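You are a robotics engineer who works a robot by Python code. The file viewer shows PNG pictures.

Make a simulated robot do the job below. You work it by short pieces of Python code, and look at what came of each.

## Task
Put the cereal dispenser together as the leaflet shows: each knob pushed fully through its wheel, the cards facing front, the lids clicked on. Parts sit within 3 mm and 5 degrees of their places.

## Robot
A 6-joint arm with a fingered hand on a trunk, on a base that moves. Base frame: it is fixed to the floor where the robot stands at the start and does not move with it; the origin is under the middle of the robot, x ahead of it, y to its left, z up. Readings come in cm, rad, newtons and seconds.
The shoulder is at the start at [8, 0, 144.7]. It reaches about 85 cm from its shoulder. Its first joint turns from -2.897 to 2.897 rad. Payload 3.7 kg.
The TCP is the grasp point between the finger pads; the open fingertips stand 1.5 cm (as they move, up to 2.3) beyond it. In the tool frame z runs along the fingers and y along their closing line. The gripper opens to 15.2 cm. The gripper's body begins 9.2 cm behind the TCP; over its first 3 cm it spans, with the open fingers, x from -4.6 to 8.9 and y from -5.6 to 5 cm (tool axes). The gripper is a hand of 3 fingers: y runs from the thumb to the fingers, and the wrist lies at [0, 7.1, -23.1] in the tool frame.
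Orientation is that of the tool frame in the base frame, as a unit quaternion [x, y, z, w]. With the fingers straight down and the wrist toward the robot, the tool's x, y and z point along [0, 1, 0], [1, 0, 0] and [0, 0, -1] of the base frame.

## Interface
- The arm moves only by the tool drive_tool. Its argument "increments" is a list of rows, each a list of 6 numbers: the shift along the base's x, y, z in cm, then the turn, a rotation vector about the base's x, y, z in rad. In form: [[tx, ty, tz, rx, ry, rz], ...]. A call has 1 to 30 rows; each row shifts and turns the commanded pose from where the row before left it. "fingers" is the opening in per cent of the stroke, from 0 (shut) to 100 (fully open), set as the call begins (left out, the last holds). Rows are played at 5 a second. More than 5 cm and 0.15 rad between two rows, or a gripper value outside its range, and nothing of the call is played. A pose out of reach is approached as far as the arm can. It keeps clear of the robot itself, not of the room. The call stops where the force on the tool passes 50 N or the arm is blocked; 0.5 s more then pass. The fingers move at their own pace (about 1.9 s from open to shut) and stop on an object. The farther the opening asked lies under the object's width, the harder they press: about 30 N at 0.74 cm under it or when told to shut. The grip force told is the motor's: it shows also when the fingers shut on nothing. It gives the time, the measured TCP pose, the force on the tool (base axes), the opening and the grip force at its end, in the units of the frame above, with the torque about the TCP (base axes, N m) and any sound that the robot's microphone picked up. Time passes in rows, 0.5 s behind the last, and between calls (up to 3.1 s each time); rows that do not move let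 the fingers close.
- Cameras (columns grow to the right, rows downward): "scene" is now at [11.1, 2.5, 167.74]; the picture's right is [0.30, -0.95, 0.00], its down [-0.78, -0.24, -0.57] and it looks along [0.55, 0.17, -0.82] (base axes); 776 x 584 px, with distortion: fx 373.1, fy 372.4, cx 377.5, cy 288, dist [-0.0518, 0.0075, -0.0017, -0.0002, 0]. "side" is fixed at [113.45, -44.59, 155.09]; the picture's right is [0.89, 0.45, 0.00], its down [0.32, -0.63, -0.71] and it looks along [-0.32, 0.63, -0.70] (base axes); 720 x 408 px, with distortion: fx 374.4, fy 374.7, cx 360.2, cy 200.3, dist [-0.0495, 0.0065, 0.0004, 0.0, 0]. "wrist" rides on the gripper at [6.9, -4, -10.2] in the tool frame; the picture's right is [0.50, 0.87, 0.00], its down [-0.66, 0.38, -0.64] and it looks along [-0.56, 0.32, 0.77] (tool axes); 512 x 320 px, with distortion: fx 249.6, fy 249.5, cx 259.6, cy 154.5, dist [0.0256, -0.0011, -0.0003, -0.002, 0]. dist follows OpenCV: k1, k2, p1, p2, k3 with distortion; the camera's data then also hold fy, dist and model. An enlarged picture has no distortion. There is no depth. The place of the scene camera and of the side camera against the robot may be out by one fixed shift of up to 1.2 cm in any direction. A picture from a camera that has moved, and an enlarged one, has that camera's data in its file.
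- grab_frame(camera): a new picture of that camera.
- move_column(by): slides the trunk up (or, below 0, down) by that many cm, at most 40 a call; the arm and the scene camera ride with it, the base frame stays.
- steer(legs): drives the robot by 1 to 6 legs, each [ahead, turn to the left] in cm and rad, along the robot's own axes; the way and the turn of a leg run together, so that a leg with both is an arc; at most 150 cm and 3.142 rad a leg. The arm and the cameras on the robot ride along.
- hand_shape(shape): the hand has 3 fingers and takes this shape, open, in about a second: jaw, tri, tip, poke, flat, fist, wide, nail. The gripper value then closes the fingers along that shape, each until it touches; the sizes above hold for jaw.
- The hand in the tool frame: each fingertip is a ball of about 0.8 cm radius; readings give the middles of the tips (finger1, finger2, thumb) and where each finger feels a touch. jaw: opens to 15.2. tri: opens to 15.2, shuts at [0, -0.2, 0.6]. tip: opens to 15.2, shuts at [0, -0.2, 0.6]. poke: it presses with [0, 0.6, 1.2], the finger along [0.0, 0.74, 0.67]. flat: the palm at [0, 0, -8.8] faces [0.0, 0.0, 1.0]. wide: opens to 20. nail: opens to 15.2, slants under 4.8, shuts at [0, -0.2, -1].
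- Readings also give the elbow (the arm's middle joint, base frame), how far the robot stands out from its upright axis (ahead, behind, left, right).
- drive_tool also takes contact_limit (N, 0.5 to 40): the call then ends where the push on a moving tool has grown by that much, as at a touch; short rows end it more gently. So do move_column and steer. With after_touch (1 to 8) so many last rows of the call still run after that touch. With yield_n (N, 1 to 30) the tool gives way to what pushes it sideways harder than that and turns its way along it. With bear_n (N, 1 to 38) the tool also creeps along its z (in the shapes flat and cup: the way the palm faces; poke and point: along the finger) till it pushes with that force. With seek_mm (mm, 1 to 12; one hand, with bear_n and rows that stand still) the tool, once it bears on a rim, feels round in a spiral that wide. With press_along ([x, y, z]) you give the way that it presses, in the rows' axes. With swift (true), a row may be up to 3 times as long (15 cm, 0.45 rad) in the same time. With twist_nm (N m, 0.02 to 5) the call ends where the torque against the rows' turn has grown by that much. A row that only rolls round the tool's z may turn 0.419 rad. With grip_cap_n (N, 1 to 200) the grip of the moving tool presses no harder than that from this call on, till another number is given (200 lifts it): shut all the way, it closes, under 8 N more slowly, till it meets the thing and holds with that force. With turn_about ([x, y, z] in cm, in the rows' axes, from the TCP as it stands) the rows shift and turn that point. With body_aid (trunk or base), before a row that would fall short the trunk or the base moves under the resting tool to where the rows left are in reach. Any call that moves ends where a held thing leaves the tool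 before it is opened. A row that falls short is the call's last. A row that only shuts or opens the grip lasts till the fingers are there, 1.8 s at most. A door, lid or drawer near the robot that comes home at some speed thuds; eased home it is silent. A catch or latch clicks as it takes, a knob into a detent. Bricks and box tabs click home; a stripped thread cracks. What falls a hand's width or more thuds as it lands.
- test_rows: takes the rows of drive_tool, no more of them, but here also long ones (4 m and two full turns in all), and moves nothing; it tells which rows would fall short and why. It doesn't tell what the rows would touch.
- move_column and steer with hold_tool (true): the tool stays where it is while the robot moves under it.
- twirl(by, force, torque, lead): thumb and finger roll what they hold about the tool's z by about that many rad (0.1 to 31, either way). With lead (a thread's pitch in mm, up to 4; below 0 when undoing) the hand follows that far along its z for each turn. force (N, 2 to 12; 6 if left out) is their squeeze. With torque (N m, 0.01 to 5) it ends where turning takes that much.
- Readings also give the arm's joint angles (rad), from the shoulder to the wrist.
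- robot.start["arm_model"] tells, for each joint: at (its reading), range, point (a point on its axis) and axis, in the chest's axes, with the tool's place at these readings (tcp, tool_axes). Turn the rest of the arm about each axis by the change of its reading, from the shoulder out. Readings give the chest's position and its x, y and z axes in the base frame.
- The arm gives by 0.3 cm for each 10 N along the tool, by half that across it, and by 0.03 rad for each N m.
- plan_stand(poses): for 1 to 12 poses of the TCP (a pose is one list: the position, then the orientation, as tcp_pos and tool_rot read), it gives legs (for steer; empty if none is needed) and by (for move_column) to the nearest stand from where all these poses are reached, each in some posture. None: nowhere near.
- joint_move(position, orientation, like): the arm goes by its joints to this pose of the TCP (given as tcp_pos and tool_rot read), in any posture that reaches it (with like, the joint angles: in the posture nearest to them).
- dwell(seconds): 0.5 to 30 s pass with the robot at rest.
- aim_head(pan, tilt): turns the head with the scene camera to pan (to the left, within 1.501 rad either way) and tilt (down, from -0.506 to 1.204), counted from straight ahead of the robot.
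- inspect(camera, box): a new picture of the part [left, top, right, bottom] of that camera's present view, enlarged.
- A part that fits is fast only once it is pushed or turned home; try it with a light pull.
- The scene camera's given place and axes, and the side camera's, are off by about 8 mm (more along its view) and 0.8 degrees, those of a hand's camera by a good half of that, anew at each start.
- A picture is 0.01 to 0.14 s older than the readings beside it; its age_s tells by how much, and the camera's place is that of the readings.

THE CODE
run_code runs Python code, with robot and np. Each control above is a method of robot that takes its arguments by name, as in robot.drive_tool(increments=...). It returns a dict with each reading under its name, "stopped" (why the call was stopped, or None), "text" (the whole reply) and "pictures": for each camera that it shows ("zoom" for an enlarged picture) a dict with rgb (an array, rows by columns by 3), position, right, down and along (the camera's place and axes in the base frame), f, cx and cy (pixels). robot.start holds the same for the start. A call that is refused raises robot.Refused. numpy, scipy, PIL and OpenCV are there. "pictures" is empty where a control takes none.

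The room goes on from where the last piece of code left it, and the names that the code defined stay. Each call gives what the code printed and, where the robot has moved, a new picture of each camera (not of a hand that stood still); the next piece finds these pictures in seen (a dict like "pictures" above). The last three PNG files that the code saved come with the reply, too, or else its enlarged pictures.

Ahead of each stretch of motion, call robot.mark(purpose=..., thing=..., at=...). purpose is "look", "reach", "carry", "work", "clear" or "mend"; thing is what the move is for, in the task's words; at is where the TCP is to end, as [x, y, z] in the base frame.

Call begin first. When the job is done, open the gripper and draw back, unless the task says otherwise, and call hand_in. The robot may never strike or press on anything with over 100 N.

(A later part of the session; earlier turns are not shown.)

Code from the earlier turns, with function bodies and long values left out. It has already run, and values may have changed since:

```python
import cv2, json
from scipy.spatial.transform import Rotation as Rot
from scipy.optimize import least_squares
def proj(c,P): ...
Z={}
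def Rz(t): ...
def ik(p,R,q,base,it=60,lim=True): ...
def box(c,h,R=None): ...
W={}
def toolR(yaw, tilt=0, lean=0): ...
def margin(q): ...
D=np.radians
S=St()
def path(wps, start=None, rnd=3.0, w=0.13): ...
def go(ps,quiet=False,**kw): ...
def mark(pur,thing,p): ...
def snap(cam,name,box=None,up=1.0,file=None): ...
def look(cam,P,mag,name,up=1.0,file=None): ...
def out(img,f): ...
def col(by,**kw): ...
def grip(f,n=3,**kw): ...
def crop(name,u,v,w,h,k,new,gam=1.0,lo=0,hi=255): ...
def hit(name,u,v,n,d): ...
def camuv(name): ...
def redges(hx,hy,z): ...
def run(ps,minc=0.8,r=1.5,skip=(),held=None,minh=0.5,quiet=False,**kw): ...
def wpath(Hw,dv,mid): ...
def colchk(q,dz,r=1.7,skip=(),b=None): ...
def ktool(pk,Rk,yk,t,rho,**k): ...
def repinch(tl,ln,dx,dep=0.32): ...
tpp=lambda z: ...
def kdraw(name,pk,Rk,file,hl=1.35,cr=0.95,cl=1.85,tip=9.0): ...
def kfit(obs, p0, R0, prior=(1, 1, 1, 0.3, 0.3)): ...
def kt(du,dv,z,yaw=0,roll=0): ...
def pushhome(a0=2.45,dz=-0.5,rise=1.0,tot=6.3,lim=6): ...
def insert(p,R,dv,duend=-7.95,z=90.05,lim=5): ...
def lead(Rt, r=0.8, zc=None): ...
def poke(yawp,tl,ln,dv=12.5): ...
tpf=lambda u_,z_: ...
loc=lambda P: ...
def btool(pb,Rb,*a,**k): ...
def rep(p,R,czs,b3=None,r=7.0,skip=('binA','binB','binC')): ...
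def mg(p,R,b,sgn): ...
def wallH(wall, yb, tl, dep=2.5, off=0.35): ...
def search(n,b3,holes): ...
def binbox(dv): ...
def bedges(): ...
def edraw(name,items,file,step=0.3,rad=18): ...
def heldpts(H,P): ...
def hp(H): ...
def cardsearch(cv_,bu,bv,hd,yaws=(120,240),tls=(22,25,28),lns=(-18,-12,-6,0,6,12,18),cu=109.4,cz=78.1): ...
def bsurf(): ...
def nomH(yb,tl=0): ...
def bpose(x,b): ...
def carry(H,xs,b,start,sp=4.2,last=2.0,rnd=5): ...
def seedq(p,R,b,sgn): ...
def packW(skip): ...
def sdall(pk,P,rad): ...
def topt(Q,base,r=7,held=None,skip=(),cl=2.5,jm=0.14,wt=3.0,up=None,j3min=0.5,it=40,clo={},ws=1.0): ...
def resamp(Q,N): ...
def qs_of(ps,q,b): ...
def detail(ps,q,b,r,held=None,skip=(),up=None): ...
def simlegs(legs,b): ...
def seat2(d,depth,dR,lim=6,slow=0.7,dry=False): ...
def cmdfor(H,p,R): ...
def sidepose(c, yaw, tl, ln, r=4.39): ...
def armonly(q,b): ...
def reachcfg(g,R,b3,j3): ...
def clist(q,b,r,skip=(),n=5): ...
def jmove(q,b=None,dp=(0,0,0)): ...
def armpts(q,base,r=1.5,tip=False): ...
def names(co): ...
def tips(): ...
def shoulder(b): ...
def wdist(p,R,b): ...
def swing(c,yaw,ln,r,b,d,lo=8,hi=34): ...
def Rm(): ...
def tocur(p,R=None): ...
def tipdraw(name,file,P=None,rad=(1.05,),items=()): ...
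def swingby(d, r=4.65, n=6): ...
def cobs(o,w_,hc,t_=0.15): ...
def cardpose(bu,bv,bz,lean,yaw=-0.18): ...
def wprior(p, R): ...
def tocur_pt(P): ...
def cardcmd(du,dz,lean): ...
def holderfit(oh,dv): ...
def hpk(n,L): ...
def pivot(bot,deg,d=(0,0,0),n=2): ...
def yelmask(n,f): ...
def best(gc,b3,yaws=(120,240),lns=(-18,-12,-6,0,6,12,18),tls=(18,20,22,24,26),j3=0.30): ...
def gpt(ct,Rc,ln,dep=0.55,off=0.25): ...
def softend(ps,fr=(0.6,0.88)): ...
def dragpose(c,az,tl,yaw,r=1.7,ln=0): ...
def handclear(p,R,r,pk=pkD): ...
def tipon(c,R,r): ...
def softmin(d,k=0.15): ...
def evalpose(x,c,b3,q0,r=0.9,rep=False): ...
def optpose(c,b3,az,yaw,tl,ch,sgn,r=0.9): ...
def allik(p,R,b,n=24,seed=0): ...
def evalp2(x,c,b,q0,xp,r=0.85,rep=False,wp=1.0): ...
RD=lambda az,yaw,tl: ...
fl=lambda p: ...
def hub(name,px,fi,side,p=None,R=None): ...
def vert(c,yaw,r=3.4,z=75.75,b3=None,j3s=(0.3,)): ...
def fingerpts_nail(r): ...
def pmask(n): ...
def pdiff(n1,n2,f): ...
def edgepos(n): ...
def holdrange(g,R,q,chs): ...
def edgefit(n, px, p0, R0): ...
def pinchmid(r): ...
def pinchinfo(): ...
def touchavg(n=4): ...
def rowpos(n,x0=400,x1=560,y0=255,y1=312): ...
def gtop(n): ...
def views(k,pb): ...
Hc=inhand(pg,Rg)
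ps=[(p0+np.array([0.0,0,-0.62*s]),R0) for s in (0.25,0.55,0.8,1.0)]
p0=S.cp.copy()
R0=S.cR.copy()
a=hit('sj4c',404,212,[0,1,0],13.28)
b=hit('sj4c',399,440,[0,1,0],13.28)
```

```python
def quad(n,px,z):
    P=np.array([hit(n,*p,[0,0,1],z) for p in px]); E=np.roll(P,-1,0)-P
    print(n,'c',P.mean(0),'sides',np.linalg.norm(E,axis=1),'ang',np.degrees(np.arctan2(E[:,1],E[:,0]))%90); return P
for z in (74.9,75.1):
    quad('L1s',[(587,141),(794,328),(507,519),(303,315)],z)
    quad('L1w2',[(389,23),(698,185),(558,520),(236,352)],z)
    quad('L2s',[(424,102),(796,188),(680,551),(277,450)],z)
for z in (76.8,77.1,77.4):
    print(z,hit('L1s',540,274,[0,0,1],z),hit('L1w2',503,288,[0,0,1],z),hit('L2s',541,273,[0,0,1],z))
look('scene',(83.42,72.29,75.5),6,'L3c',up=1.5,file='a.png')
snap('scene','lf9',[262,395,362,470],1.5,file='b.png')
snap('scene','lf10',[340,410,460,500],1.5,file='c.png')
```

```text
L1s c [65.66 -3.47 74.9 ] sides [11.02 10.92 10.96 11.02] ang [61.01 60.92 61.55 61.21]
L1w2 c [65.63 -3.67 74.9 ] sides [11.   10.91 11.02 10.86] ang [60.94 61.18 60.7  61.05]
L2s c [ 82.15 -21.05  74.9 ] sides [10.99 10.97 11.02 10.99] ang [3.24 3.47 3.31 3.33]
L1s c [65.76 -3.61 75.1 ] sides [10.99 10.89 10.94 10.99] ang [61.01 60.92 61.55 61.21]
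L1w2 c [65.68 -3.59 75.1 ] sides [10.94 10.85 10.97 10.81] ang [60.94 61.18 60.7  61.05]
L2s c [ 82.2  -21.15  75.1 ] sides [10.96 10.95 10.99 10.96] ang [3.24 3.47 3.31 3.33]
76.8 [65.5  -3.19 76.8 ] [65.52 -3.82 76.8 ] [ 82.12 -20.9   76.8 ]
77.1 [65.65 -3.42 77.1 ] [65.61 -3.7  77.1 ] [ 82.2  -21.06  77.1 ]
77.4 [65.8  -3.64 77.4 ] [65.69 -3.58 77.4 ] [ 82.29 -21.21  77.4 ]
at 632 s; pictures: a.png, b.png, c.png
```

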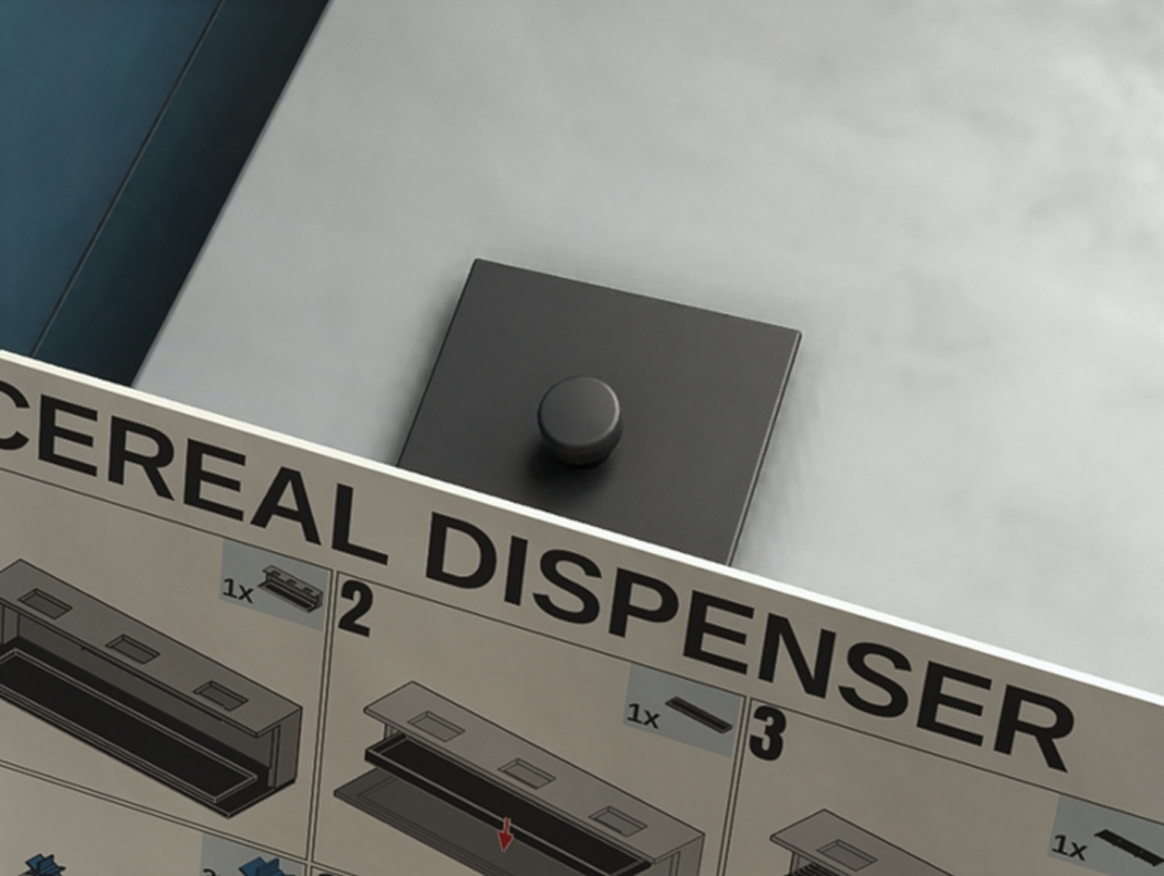

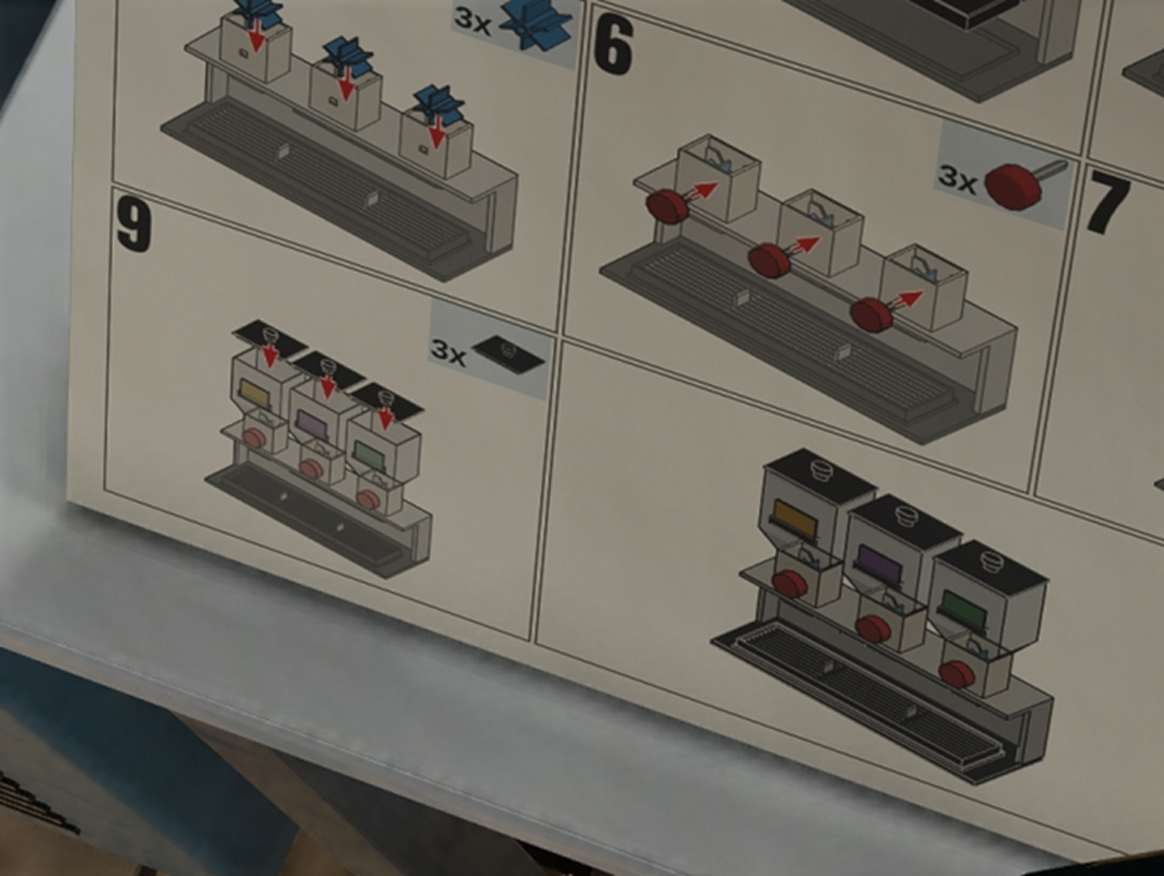

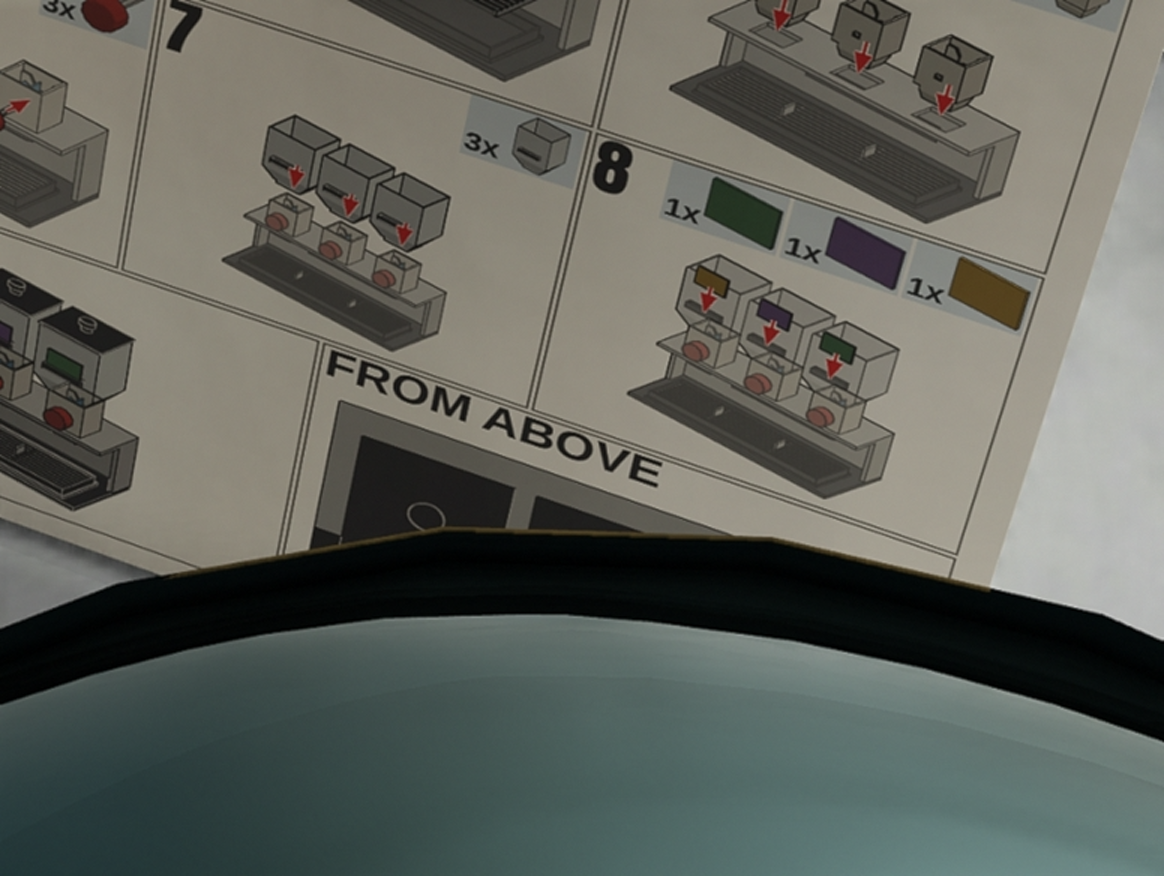

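```python
for z in (75.1,):
    P=np.array([hit('L3c',*p,[0,0,1],z) for p in [(476,259),(801,330),(729,563),(398,466)]]); print(P); print(np.degrees(np.arctan2(*(P[0]-P[1])[[1,0]])),np.degrees(np.arctan2(*(P[1]-P[2])[[1,0]])),np.degrees(np.arctan2(*(P[0]-P[3])[[1,0]])))
print(hit('L3c',579,412,[0,0,1],77.3))
# knob profile from the side picture
c=camuv('L1s'); k0=np.array([65.76,-3.61,0]); d=c['position']-k0; d[2]=0; d/=np.linalg.norm(d); e=np.array([-d[1],d[0],0])
for R_,z_ in ((1.25,77.3),(1.25,76.3),(0.8,75.1)):
    print(R_,z_,proj(c,[k0+[0,0,z_]+d*R_,k0+[0,0,z_]-d*R_,k0+[0,0,z_]+e*R_,k0+[0,0,z_]-e*R_]).round(0).tolist())
out(crop('L1s',542,295,160,140,6,'t',gam=0.55),'a.png')
BT={'L':(88.35,35.3),'M':(88.38,22.85),'R':(88.3,10.28)}
for k,c_ in BT.items():
    for ch in (141,144,147):
        b=tuple(S.base[:3])+(ch,); row=[]
        for yaw in range(150,290,10):
            row.append(min(mg(np.r_[c_,z],toolR(D(yaw),0,0),b,1) for z in (110.7,114)))
        print(k,ch,' '.join('%5.2f'%x for x in row))
print('     ',' '.join('%5d'%x for x in range(150,290,10)))
```

```text
[[88.45 78.   75.1 ]
 [89.17 67.16 75.1 ]
 [80.95 66.66 75.1 ]
 [80.9  77.53 75.1 ]]
93.81327635041669 3.4980867086421537 3.5770700363763375
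[83.34 72.26 77.3 ]
1.25 77.3 [[546.0, 305.0], [534.0, 246.0], [580.0, 267.0], [499.0, 283.0]]
1.25 76.3 [[550.0, 326.0], [538.0, 267.0], [584.0, 288.0], [504.0, 304.0]]
0.8 75.1 [[552.0, 340.0], [545.0, 302.0], [574.0, 316.0], [523.0, 326.0]]
L 141 -1.00 -1.00 -1.00  0.01  0.13  0.16  0.12  0.08  0.03 -1.00 -1.00 -1.00 -1.00 -1.00
L 144 -1.00 -1.00 -1.00  0.02  0.15  0.23  0.19  0.14  0.08  0.02 -1.00 -1.00 -1.00 -1.00
L 147 -1.00 -1.00 -1.00  0.03  0.18  0.30  0.26  0.20  0.14  0.07  0.00 -1.00 -1.00 -1.00
M 141 -1.00 -1.00  0.06  0.20  0.26  0.22  0.17  0.12  0.06 -1.00 -1.00 -1.00 -1.00 -1.00
M 144 -1.00 -1.00  0.08  0.22  0.32  0.28  0.23  0.17  0.11  0.04 -1.00 -1.00 -1.00 -1.00
M 147 -1.00 -1.00  0.09  0.25  0.39  0.35  0.29  0.23  0.16  0.09  0.03 -1.00 -1.00 -1.00
R 141 -1.00  0.11  0.28  0.44  0.44  0.40  0.36 -1.00 -1.00 -1.00 -1.00 -1.00 -1.00 -1.00
R 144 -1.00  0.13  0.30  0.47  0.50  0.46  0.42 -1.00 -1.00 -1.00 -1.00 -1.00 -1.00 -1.00
R 147 -1.00  0.14  0.32  0.50  0.57  0.52 -1.00 -1.00 -1.00 -1.00 -1.00 -1.00 -1.00 -1.00
        150   160   170   180   190   200   210   220   230   240   250   260   270   280
at 632 s; pictures: a.png
```

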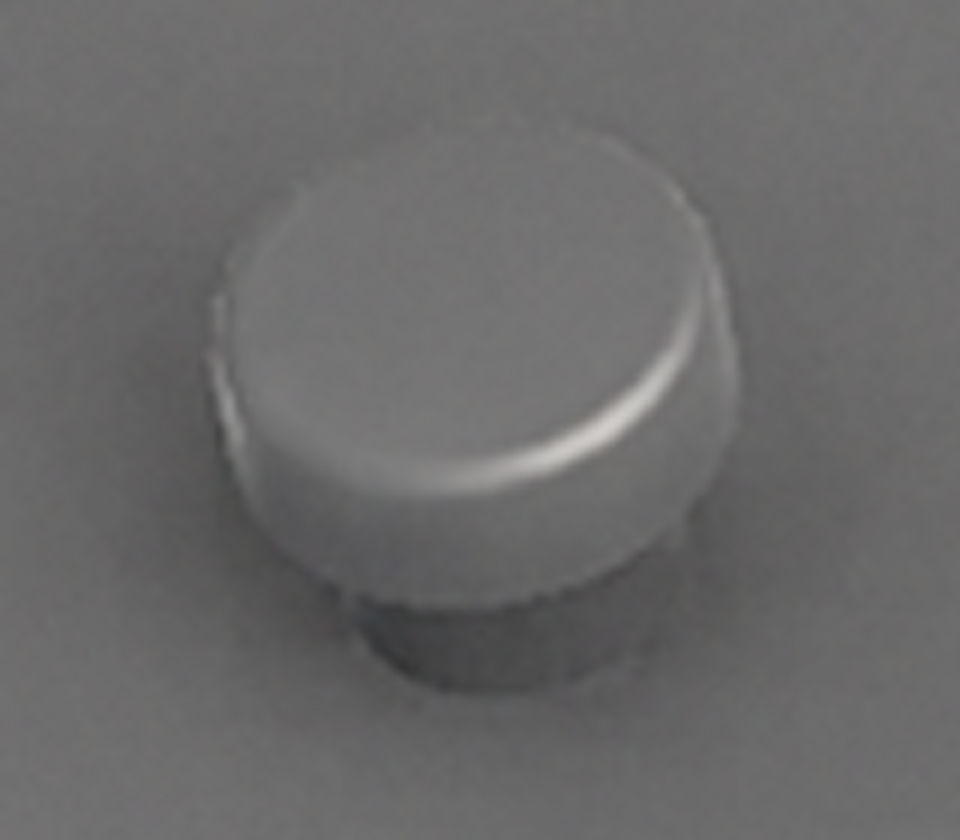

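```python
LID={'L1':(np.array([65.68,-3.6]),61.0),'L2':(np.array([82.2,-21.15]),3.3),'L3':(np.array([83.36,72.26]),3.6)}
for k,(c_,a_) in LID.items():
    W[k]=box((c_[0],c_[1],74.55),(5.45,5.45,0.55),Rz(D(a_))); W[k+'k']=box((c_[0],c_[1],76.25),(1.3,1.3,1.15))
SKL=('table','foot','L3','L3k','L1','L1k','L2','L2k')
for yaw in (194,204,214,224,234,284,289,294,299,304,314):
    R=toolR(D(yaw),0,0); p=np.r_[LID['L3'][0],76.7]; o=[]
    for j3 in (0.3,0.5,0.7):
        for q,b in reachcfg(p,R,S.base[:3],j3):
            if b[3]<=147.8 and q[5]>0: o.append((j3,round(float(b[3]),1),np.round(q,2).tolist(),clist(q,b,3.0,skip=SKL,n=2)))
    print(yaw,*o,sep='\n    ')
print('L1')
for yaw in (151,161,171,181):
    for ch in (122,126,130,133):
        b=tuple(S.base[:3])+(ch,); p=np.r_[LID['L1'][0],76.7]; R=toolR(D(yaw),0,0); q,ok=seedq(p,R,b,1)
        print(yaw,ch,ok,np.round(q,2),round(margin(q),2),round(wdist(p,R,b),1),clist(q,b,3.0,skip=SKL,n=1))
```

```text
194
204
214
    (0.3, 140.3, [-0.52, 0.71, 0.3, 0.15, -0.32, 2.95], [('leaf', -0.1), ('gus2', 5.6)])
    (0.5, 139.6, [-0.52, 0.63, 0.5, 0.11, -0.44, 2.99], [('leaf', -1.0), ('gus2', 5.6)])
224
    (0.3, 140.1, [-0.49, 0.71, 0.3, 0.49, -0.38, 2.47], [('leaf', 0.2), ('gus2', 5.2)])
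    (0.5, 139.3, [-0.49, 0.64, 0.5, 0.38, -0.49, 2.59], [('leaf', -0.7), ('gus2', 5.2)])
    (0.7, 137.7, [-0.49, 0.57, 0.7, 0.3, -0.61, 2.68], [('leaf', -1.7), ('gus2', 5.2)])
234
    (0.3, 139.6, [-0.46, 0.72, 0.3, 0.68, -0.48, 2.15], [('leaf', 0.6), ('gus2', 5.0)])
    (0.5, 138.8, [-0.46, 0.65, 0.5, 0.56, -0.58, 2.28], [('leaf', -0.4), ('gus2', 5.0)])
    (0.7, 137.1, [-0.46, 0.58, 0.7, 0.47, -0.7, 2.4], [('leaf', -1.7), ('gus2', 5.0)])
284
    (0.3, 133.2, [-0.39, 0.85, 0.31, 0.76, -1.16, 1.41], [('leaf', 1.9), ('gus2', 7.3)])
    (0.5, 132.3, [-0.39, 0.78, 0.5, 0.73, -1.25, 1.5], [('leaf', -0.0), ('gus2', 7.3)])
    (0.7, 130.3, [-0.39, 0.72, 0.7, 0.71, -1.36, 1.59], [('leaf', -2.2), ('gus2', 7.3)])
289
    (0.3, 132.2, [-0.39, 0.87, 0.31, 0.75, -1.23, 1.36], [('leaf', 1.8), ('gus2', 7.7)])
    (0.5, 131.3, [-0.39, 0.8, 0.5, 0.72, -1.32, 1.44], [('leaf', -0.1), ('gus2', 7.7)])
    (0.7, 129.2, [-0.39, 0.75, 0.7, 0.7, -1.43, 1.54], [('leaf', -2.3), ('gus2', 7.7)])
294
    (0.3, 131.3, [-0.39, 0.89, 0.31, 0.73, -1.3, 1.31], [('leaf', 1.7), ('gus2', 8.0)])
    (0.5, 130.3, [-0.39, 0.82, 0.5, 0.71, -1.39, 1.39], [('leaf', -0.3), ('gus2', 8.0)])
    (0.7, 128.1, [-0.39, 0.77, 0.7, 0.7, -1.51, 1.49], [('leaf', -2.9), ('gus2', 8.0)])
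299
    (0.3, 130.2, [-0.39, 0.91, 0.3, 0.71, -1.37, 1.26], [('leaf', 1.6), ('gus2', 7.8)])
    (0.5, 129.2, [-0.39, 0.84, 0.5, 0.7, -1.46, 1.34], [('leaf', -0.6), ('gus2', 7.8)])
    (0.7, 127.0, [-0.39, 0.79, 0.7, 0.69, -1.58, 1.44], [('leaf', -3.2), ('gus2', 7.8)])
304
    (0.3, 129.1, [-0.39, 0.93, 0.3, 0.69, -1.44, 1.21], [('leaf', 1.4), ('gus2', 7.5)])
    (0.5, 128.1, [-0.39, 0.86, 0.5, 0.68, -1.53, 1.29], [('leaf', -0.8), ('gus2', 7.5)])
    (0.7, 125.7, [-0.39, 0.81, 0.7, 0.68, -1.65, 1.38], [('leaf', -3.3), ('gus2', 7.5)])
314
    (0.3, 126.9, [-0.4, 0.97, 0.31, 0.64, -1.57, 1.11], [('leaf', 1.0), ('gus2', 6.8)])
    (0.5, 125.8, [-0.4, 0.91, 0.5, 0.65, -1.67, 1.19], [('leaf', -1.1), ('gus2', 6.8)])
    (0.7, 123.2, [-0.4, 0.86, 0.7, 0.66, -1.79, 1.28], [('leaf', -3.6), ('gus2', 6.8)])
L1
151 122 True [ 1.15  0.68  1.1   0.42 -1.22  2.48] 0.53 55.2 [('plate', 10.4)]
151 126 True [ 1.15  0.68  0.95  0.45 -1.08  2.41] 0.6 56.9 [('plate', 10.4)]
151 130 True [ 1.15  0.71  0.73  0.5  -0.91  2.31] 0.69 58.9 [('plate', 10.4)]
151 133 True [ 1.15  0.81  0.4   0.61 -0.72  2.14] 0.37 60.5 [('plate', 10.4)]
161 122 True [ 1.16  0.71  1.04  0.52 -1.28  2.28] 0.72 56.0 [('plate', 9.7)]
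161 126 True [ 1.16  0.72  0.88  0.55 -1.14  2.2 ] 0.8 57.7 [('plate', 9.7)]
161 130 True [ 1.16  0.77  0.62  0.61 -0.97  2.07] 0.59 59.6 [('plate', 9.7)]
161 133 False [ 1.16  1.01  0.03  0.85 -0.64  1.71] -0.0 61.2 [('plate', 11.8)]
171 122 True [ 1.18  0.76  0.96  0.6  -1.34  2.1 ] 0.67 56.9 [('plate', 9.1)]
171 126 True [ 1.18  0.77  0.77  0.62 -1.2   2.  ] 0.74 58.5 [('plate', 9.1)]
171 130 True [ 1.18  0.86  0.42  0.71 -1.    1.82] 0.39 60.4 [('plate', 9.1)]
171 133 False [ 1.18  0.82  0.42  0.69 -0.95  1.81] 0.38 62.0 [('plate', 9.5)]
181 122 True [ 1.19  0.81  0.85  0.65 -1.41  1.92] 0.6 57.9 [('plate', 8.5)]
181 126 True [ 1.19  0.84  0.63  0.68 -1.26  1.8 ] 0.6 59.5 [('plate', 8.5)]
181 130 False [ 1.19  0.85  0.48  0.7  -1.14  1.71] 0.45 61.4 [('plate', 8.7)]
181 133 False [ 1.19  0.83  0.42  0.7  -1.07  1.67] 0.38 62.9 [('plate', 9.2)]
at 632 s; pictures: none, as the robot has not moved
```

```python
YG=166.0; CG=127.5; c1=LID['L1'][0]
RG=toolR(D(YG),0,0); zH=80.2
b=S.base; dzc=CG-b[3]
pH=np.r_[c1,zH-dzc]; qH,ok=seedq(pH,RG,b,1); print(pH,qH,ok)
p1=S.cp+[-2.5,-0.8,0.3]; q1,ok=ik(p1,S.cR,S.q,b)
ps=path([(p1,S.cR,1.6),(pH,RG,4.0)],rnd=2.5)
ps=softend(ps)
detail(ps,S.q,b,3.2)
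print(colchk(qH,dzc,2.8,('L1k',)))
bb=tuple(b[:3])+(CG,); print(seedq(np.r_[c1,76.5],RG,bb,1))
```

```text
[65.68 -3.6  97.62] [ 1.17  0.73  0.92  0.57 -1.24  2.15] True
[ 78.   10.1 103. ] yaw 247 tilt 47 m 0.29 j3 1.26  (1.56, 'cg') 
[ 76.5   9.5 103. ] yaw 247 tilt 47 m 0.26 j3 1.27  (3.03, 'cg') 
[ 75.5   8.6 102.8] yaw 242 tilt 44 m 0.29 j3 1.30  (3.74, 'HR') 
[ 74.7   7.7 102.4] yaw 235 tilt 41 m 0.34 j3 1.34  (4.12, 'HR') 
[ 73.8   6.6 101.9] yaw 228 tilt 37 m 0.38 j3 1.35  (4.58, 'HR') 
[ 73.    5.5 101.5] yaw 221 tilt 34 m 0.43 j3 1.36  (5.12, 'HR') 
[ 72.1   4.4 101. ] yaw 214 tilt 30 m 0.48 j3 1.36  (5.61, 'HR') 
[ 71.2   3.4 100.6] yaw 207 tilt 26 m 0.52 j3 1.35  (6.12, 'HR') 
[ 70.4   2.3 100.1] yaw 200 tilt 22 m 0.55 j3 1.33  (6.99, 'HR') 
[69.5  1.2 99.7] yaw 193 tilt 18 m 0.59 j3 1.30  (8.11, 'HR') 
[68.7  0.2 99.2] yaw 187 tilt 14 m 0.62 j3 1.25  (9.08, 'BR') 
[67.8 -0.9 98.8] yaw 181 tilt 10 m 0.66 j3 1.18  (10.28, 'BR') 
[67.  -2.  98.3] yaw 175 tilt 6 m 0.69 j3 1.10  (11.73, 'BR') 
[66.1 -3.1 97.9] yaw 169 tilt 2 m 0.74 j3 0.99  (13.36, 'BR') 
[65.9 -3.4 97.7] yaw 167 tilt 1 m 0.75 j3 0.95  (13.87, 'BR') 
[65.7 -3.5 97.7] yaw 166 tilt 0 m 0.76 j3 0.93  (14.12, 'BR') 
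[65.7 -3.6 97.6] yaw 166 tilt 0 m 0.76 j3 0.92  (14.23, 'BR') 
(3.55, 'L1', np.float64(-17.4))
(array([ 1.17,  0.76,  0.73,  0.61, -1.11,  2.05]), True)
at 632 s; pictures: none, as the robot has not moved
```

```python
mark('reach','lid',(c1[0],c1[1],76.6))
r=run(ps,minc=1.0,r=3.4,fingers=28)
r=col(zH-S.p[2])
def lidE(hl=5.45):
    t=np.linspace(0,2*np.pi,25); C=np.c_[1.3*np.cos(t),1.3*np.sin(t),np.full(25,2.3)]
    return redges(hl,hl,0)+[(C[i],C[i+1]) for i in range(24)]
EL=lidE()
pl=np.r_[c1,75.1]; Rl=Rz(D(61))
snap('wrist','lw1',None,2.0); edraw('lw1',[(EL,pl,Rl,(0,255,0))],'a.png',rad=14)
look('side',pl+[0,0,2],6,'ls1',up=1.5); tipdraw('ls1','b.png',rad=(0.8,),items=[(EL,pl,Rl,(0,255,0))])
print(tips())
```

```text
rows 17 bad [] margin 0.26 jump 0.12 clear (1.49, 'cg', 0)  q [ 1.17  0.73  0.92  0.57 -1.24  2.15]
stop: None | p [65.72 -3.62 97.67] ang [166.29   0.13  -0.09] F [-0.97 -0.35  0.1 ] M [0.03 0.01 0.03] w 4.24 g 0.0 
   q [ 1.17  0.73  0.92  0.57 -1.24  2.14] base [ 30.41  45.7    0.01 144.93] cmd [65.68 -3.6  97.62]
   fingertips: [[2.5, 1.56, 0.62], [-2.52, 1.36, 0.62], [-0.01, -2.85, 0.64]] | joints allow a turn about the tool's z of: [0.698, -0.524]
stop: None | p [65.6  -3.62 80.24] ang [165.77   0.08  -0.02] F [ 0.15 -0.33 -0.4 ] M [0.   0.01 0.03] w 4.24 g 0.1 
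   q [ 1.17  0.73  0.92  0.57 -1.24  2.15] base [ 30.41  45.7    0.01 127.77] cmd [65.68 -3.6  80.15]
   fingertips: [[2.5, 1.56, 0.62], [-2.52, 1.36, 0.62], [-0.01, -2.85, 0.64]]
[[63.48 -5.66 79.62]
 [64.91 -0.84 79.62]
 [68.37 -4.31 79.6 ]]
at 639 s; pictures: scene, wrist, side, a.png, b.png
```

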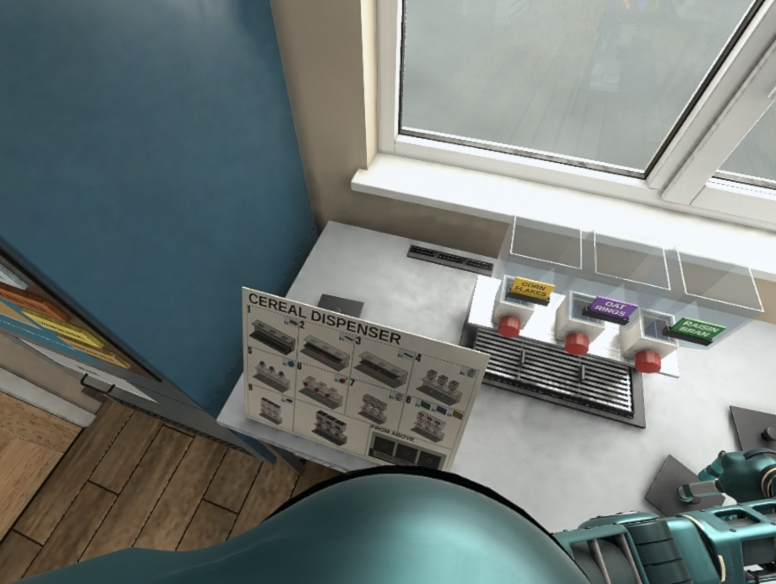

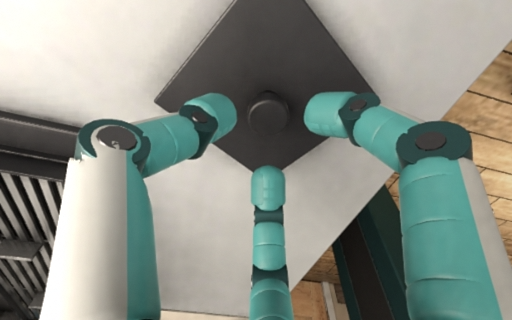

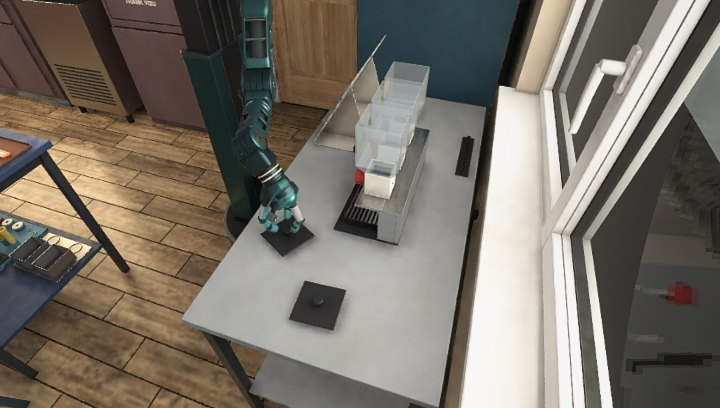

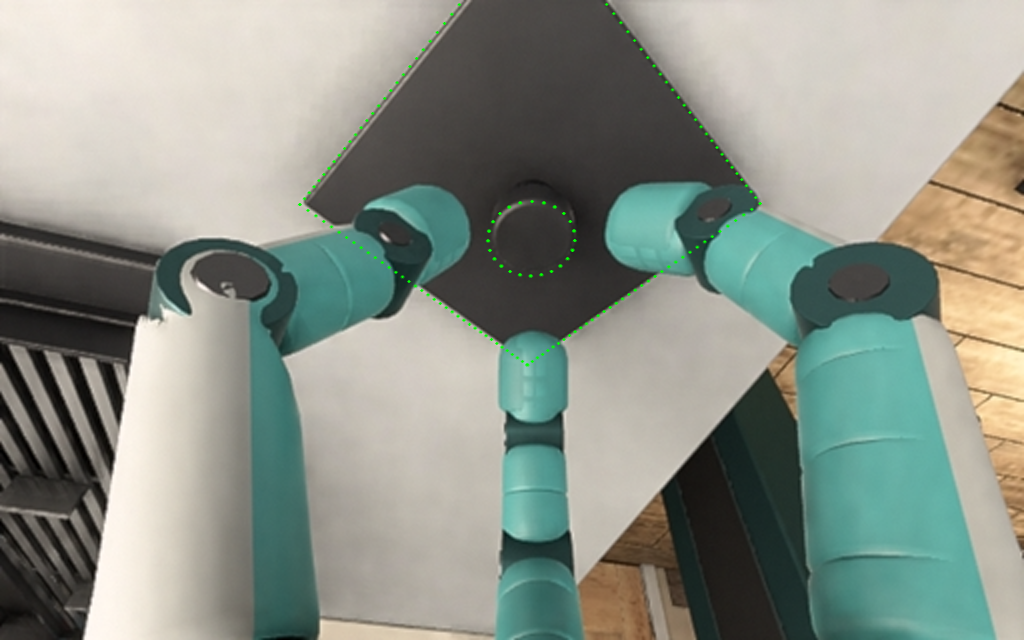

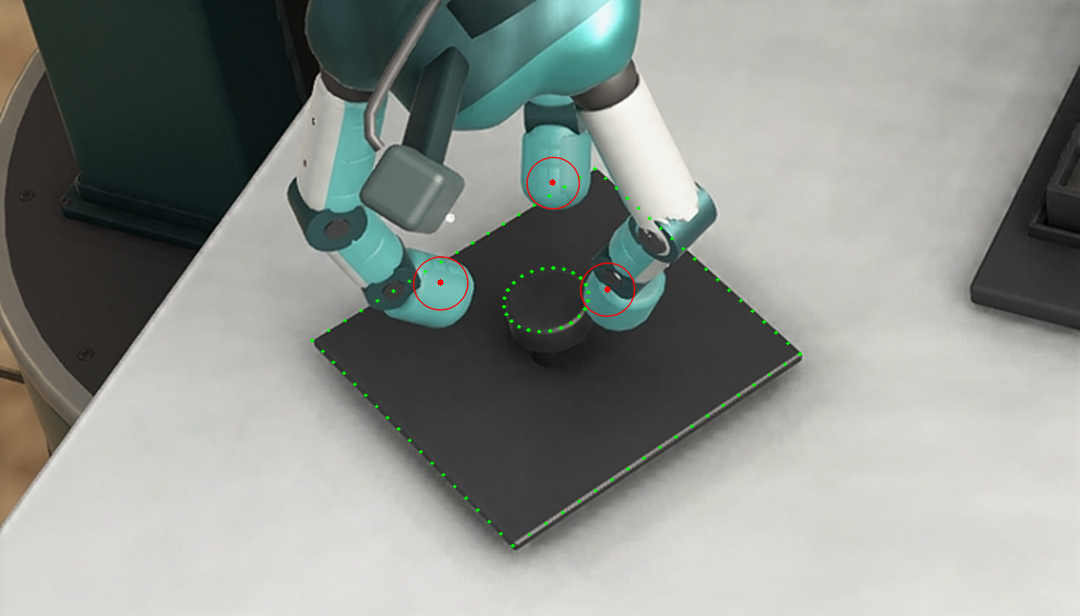

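```python
def edgepts(n,p,R,hl=5.45,z=0,sides=(0,1,2,3),ts=np.linspace(-0.9,0.9,19),w=14,dark=True,thr=25):
    # silhouette points of a dark square plate, searched across the model's edges
    c=camuv(n); g=cv2.GaussianBlur(Z[n]['rgb'].astype(np.float32),(0,0),0.8); H_,W_=g.shape[:2]; o=[]
    C=np.array([(hl,hl),(-hl,hl),(-hl,-hl),(hl,-hl)]); cc=proj(c,p+R@[0,0,z])[0]
    for k in sides:
        a_,b_=C[k],C[(k+1)%4]
        for t in ts:
            m=np.r_[(a_+b_)/2+t*(b_-a_)/2,z]; d=np.r_[(b_-a_)/2/hl,0]
            if (p+R@m-c['position'])@c['along']<1: continue
            x0,x1=proj(c,[p+R@m,p+R@(m+0.05*d)]); e=(x1-x0)/np.linalg.norm(x1-x0); nn=np.array([e[1],-e[0]]); nn*=np.sign(nn@(x0-cc))
            s=np.arange(-w,w+.01,.5); X=x0+s[:,None]*nn
            if X.min()<1 or X[:,0].max()>W_-2 or X[:,1].max()>H_-2: continue
            v=cv2.remap(g,X[:,0].astype(np.float32)[None],X[:,1].astype(np.float32)[None],cv2.INTER_LINEAR)[0]
            if (v[:,1]-v[:,0]).max()>22: continue
            y=v.mean(1); lo,hi=np.median(y[:6]),np.median(y[-6:])
            if hi-lo<thr: continue
            i=len(y)-1-np.argmax(y[::-1]<(lo+hi)/2)
            if i>=len(y)-1: continue
            f=((lo+hi)/2-y[i])/(y[i+1]-y[i]); o.append((n,x0+(s[i]+.5*f)*nn,k))
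    return o
def platefit(o,p,R,prior=(.5,.5,.5,.01,.01,.05),hl=5.45,t=0.3,rep=True):
    C=np.array([(hl,hl),(-hl,hl),(-hl,-hl),(hl,-hl)]); cs={x[0]:camuv(x[0]) for x in o}
    def f(x):
        R_=Rot.from_rotvec(x[3:]).as_matrix()@R; p_=p+x[:3]; r=[]
        for n,px,k in o:
            c=cs[n]; d=((px[0]-c['cx'])*c['right']+(px[1]-c['cy'])*c['down'])/c['f']+c['along']; d=R_.T@d; o_=R_.T@(c['position']-p_)
            nn=(C[k]+C[(k+1)%4])/2/hl
            # ray must graze the outer one of the upper and lower edges
            ds=[(o_+d*(z-o_[2])/d[2])[:2]@nn-hl for z in (-0.03,-t+0.03)]; r.append(min(ds))
        return np.r_[np.array(r)/0.02,x/np.array(prior)]
    s=least_squares(f,np.zeros(6),loss='soft_l1'); R_=Rot.from_rotvec(s.x[3:]).as_matrix()@R
    if rep: print('plate',p+s.x[:3],'rpy',Rot.from_matrix(R_).as_euler('xyz',degrees=True),'n',len(o),[sum(1 for x in o if x[2]==k) for k in range(4)],'rms %.3f'%(0.02*np.sqrt(np.median(s.fun[:len(o)]**2))))
    return p+s.x[:3],R_
o=edgepts('lw1',pl,Rl); pw,Rw=platefit(o,pl,Rl,prior=(.5,.5,.5,.003,.003,.05))
o2=edgepts('L1s',pl,Rl); ps_,Rs_=platefit(o2,pl,Rl,prior=(.5,.5,.05,.003,.003,.05))
print(hit('lw1',533,237,[0,0,1],77.4),S.p)
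```

```text
plate [65.62 -3.64 75.07] rpy [-0.02 -0.02 60.93] n 43 [8, 12, 14, 9] rms 0.003
plate [66.17 -4.4  76.14] rpy [-0.58 -0.69 60.41] n 76 [19, 19, 19, 19] rms 0.007
[65.65 -3.73 77.4 ] [65.6  -3.62 80.24]
at 639 s; pictures: none, as the robot has not moved
```

```python
for hl in (5.45,5.5,5.55):
    platefit(o,pl,Rl,prior=(.5,.5,.5,.003,.003,.05),hl=hl); platefit(o2,pl,Rl,prior=(.5,.5,.5,.003,.003,.05),hl=hl)
d_=np.r_[pw[:2]+[0.01,-0.03]-S.p[:2],0]; p0=S.cp.copy(); dz=76.85-S.p[2]
ps=[(p0+d_*min(1,2*s)+[0,0,dz*s],S.cR) for s in (0.15,0.42,0.68,0.86,0.95,1.0)]
r=run(ps,minc=-1,r=2.9,skip=SKL,contact_limit=3)
look('side',pl+[0,0,1.5],6,'ls2',up=1.5); out(crop('ls2',545,310,360,260,3,'t',gam=0.7),'b.png')
```

```text
plate [65.62 -3.64 75.07] rpy [-0.02 -0.02 60.93] n 43 [8, 12, 14, 9] rms 0.003
plate [66.26 -4.54 76.33] rpy [-0.75 -0.56 60.48] n 76 [19, 19, 19, 19] rms 0.006
plate [65.6  -3.57 74.93] rpy [-0.02 -0.02 60.93] n 43 [8, 12, 14, 9] rms 0.003
plate [65.91 -4.02 75.61] rpy [-0.75 -0.55 60.49] n 76 [19, 19, 19, 19] rms 0.006
plate [65.57 -3.5  74.79] rpy [-0.02 -0.02 60.93] n 43 [8, 12, 14, 9] rms 0.003
plate [65.57 -3.51 74.91] rpy [-0.77 -0.53 60.5 ] n 76 [19, 19, 19, 19] rms 0.005
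 rows 6 bad [] margin 0.69 jump 0.05 clear (9.47, 'plate', 5)  q [ 1.17  0.76  0.72  0.61 -1.1   2.05]
stop: None | p [65.7  -3.65 76.8 ] ang [165.73   0.14   0.01] F [-0.17  0.23 -0.4 ] M [ 0.   -0.05  0.01] w 4.24 g 0.0 
   q [ 1.17  0.76  0.73  0.61 -1.1   2.05] base [ 30.41  45.7    0.01 127.76] cmd [65.71 -3.65 76.77]
   fingertips: [[2.5, 1.56, 0.62], [-2.52, 1.36, 0.62], [-0.01, -2.85, 0.64]] | joints allow a turn about the tool's z of: [0.698, -0.349]
at 641 s; pictures: scene, wrist, side, b.png
```

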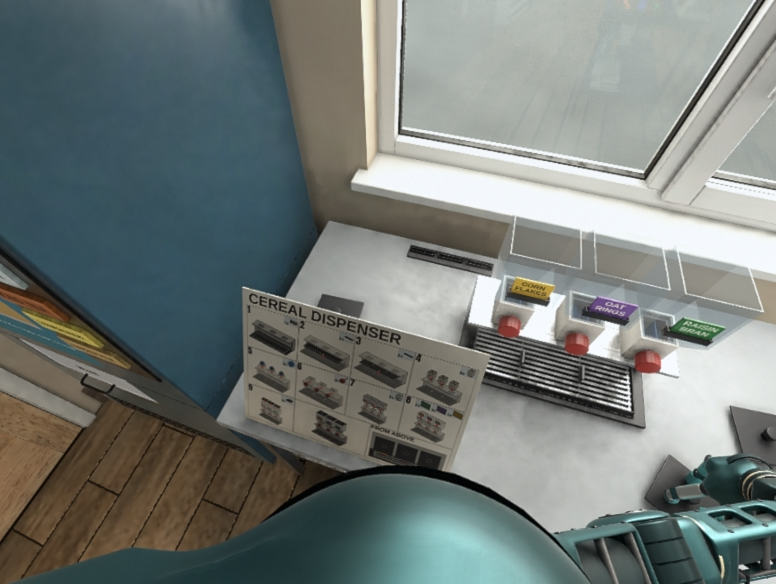

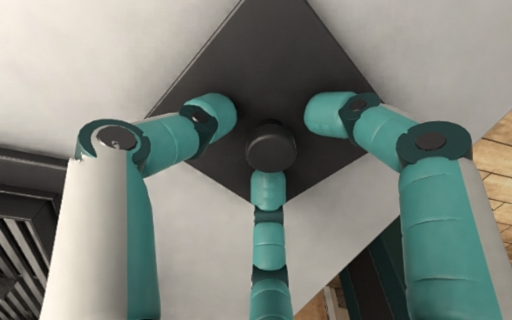

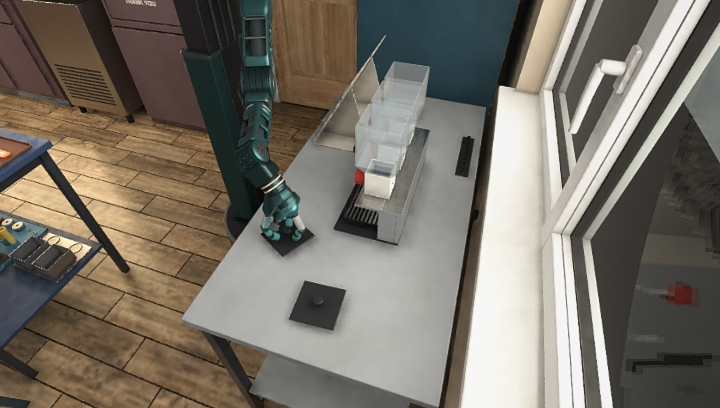

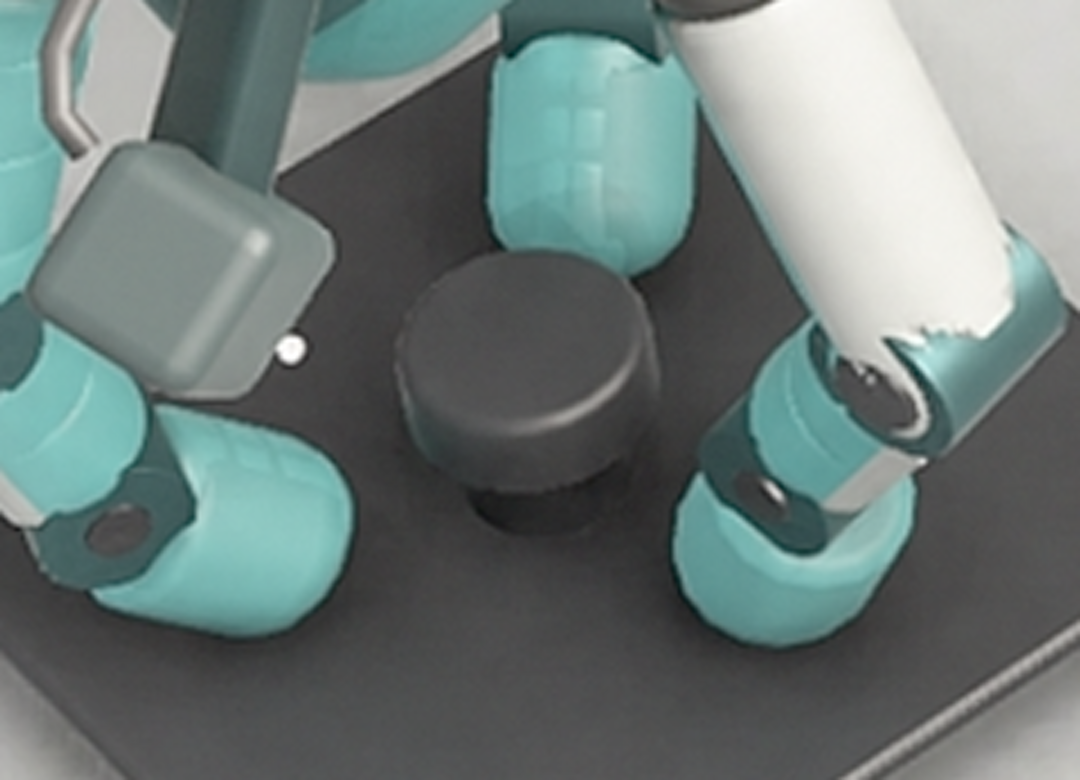

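```python
r=grip(0,n=3,grip_cap_n=20)
T_=tips(); print(T_)
snap('wrist','lw2',None,2.0); o=edgepts('lw2',pw,Rw,hl=5.5); pw2,Rw2=platefit(o,pw,Rw,prior=(.5,.5,.5,.02,.02,.05),hl=5.5)
EL=lidE(5.5); edraw('lw2',[(EL,pw2,Rw2,(0,255,0))],'a.png',rad=14)
look('side',pl+[0,0,1.5],6,'ls2',up=1.5); out(crop('ls2',545,310,360,260,3,'t',gam=0.7),'b.png')
```

```text
stop: None | p [65.62 -3.6  76.72] ang [165.74   0.12   0.06] F [ 0.54 -0.39 -0.8 ] M [ 0.02  0.01 -0.02] w 2.17 g 20.2 
   q [ 1.17  0.76  0.73  0.61 -1.1   2.05] base [ 30.41  45.7    0.01 127.77] cmd [65.71 -3.65 76.77]
   mean force: [-0.15, -0.05, 0.1] | fingertips: [[1.37, 0.71, 0.56], [-1.6, 0.87, 0.54], [0.05, -1.64, 0.52]] | touch: [[1.11, 0.68, 0.57], [-1.28, 0.66, 0.62], [-0.09, -1.41, 0.49]] | joints allow a turn about the tool's z of: [0.698, -0.349]
[[64.6  -4.75 76.16]
 [65.18 -1.83 76.18]
 [67.2  -4.05 76.21]]
plate [65.61 -3.5  75.  ] rpy [-0.32 -0.27 60.77] n 49 [10, 15, 15, 9] rms 0.003
at 643 s; pictures: scene, wrist, side, a.png, b.png
```

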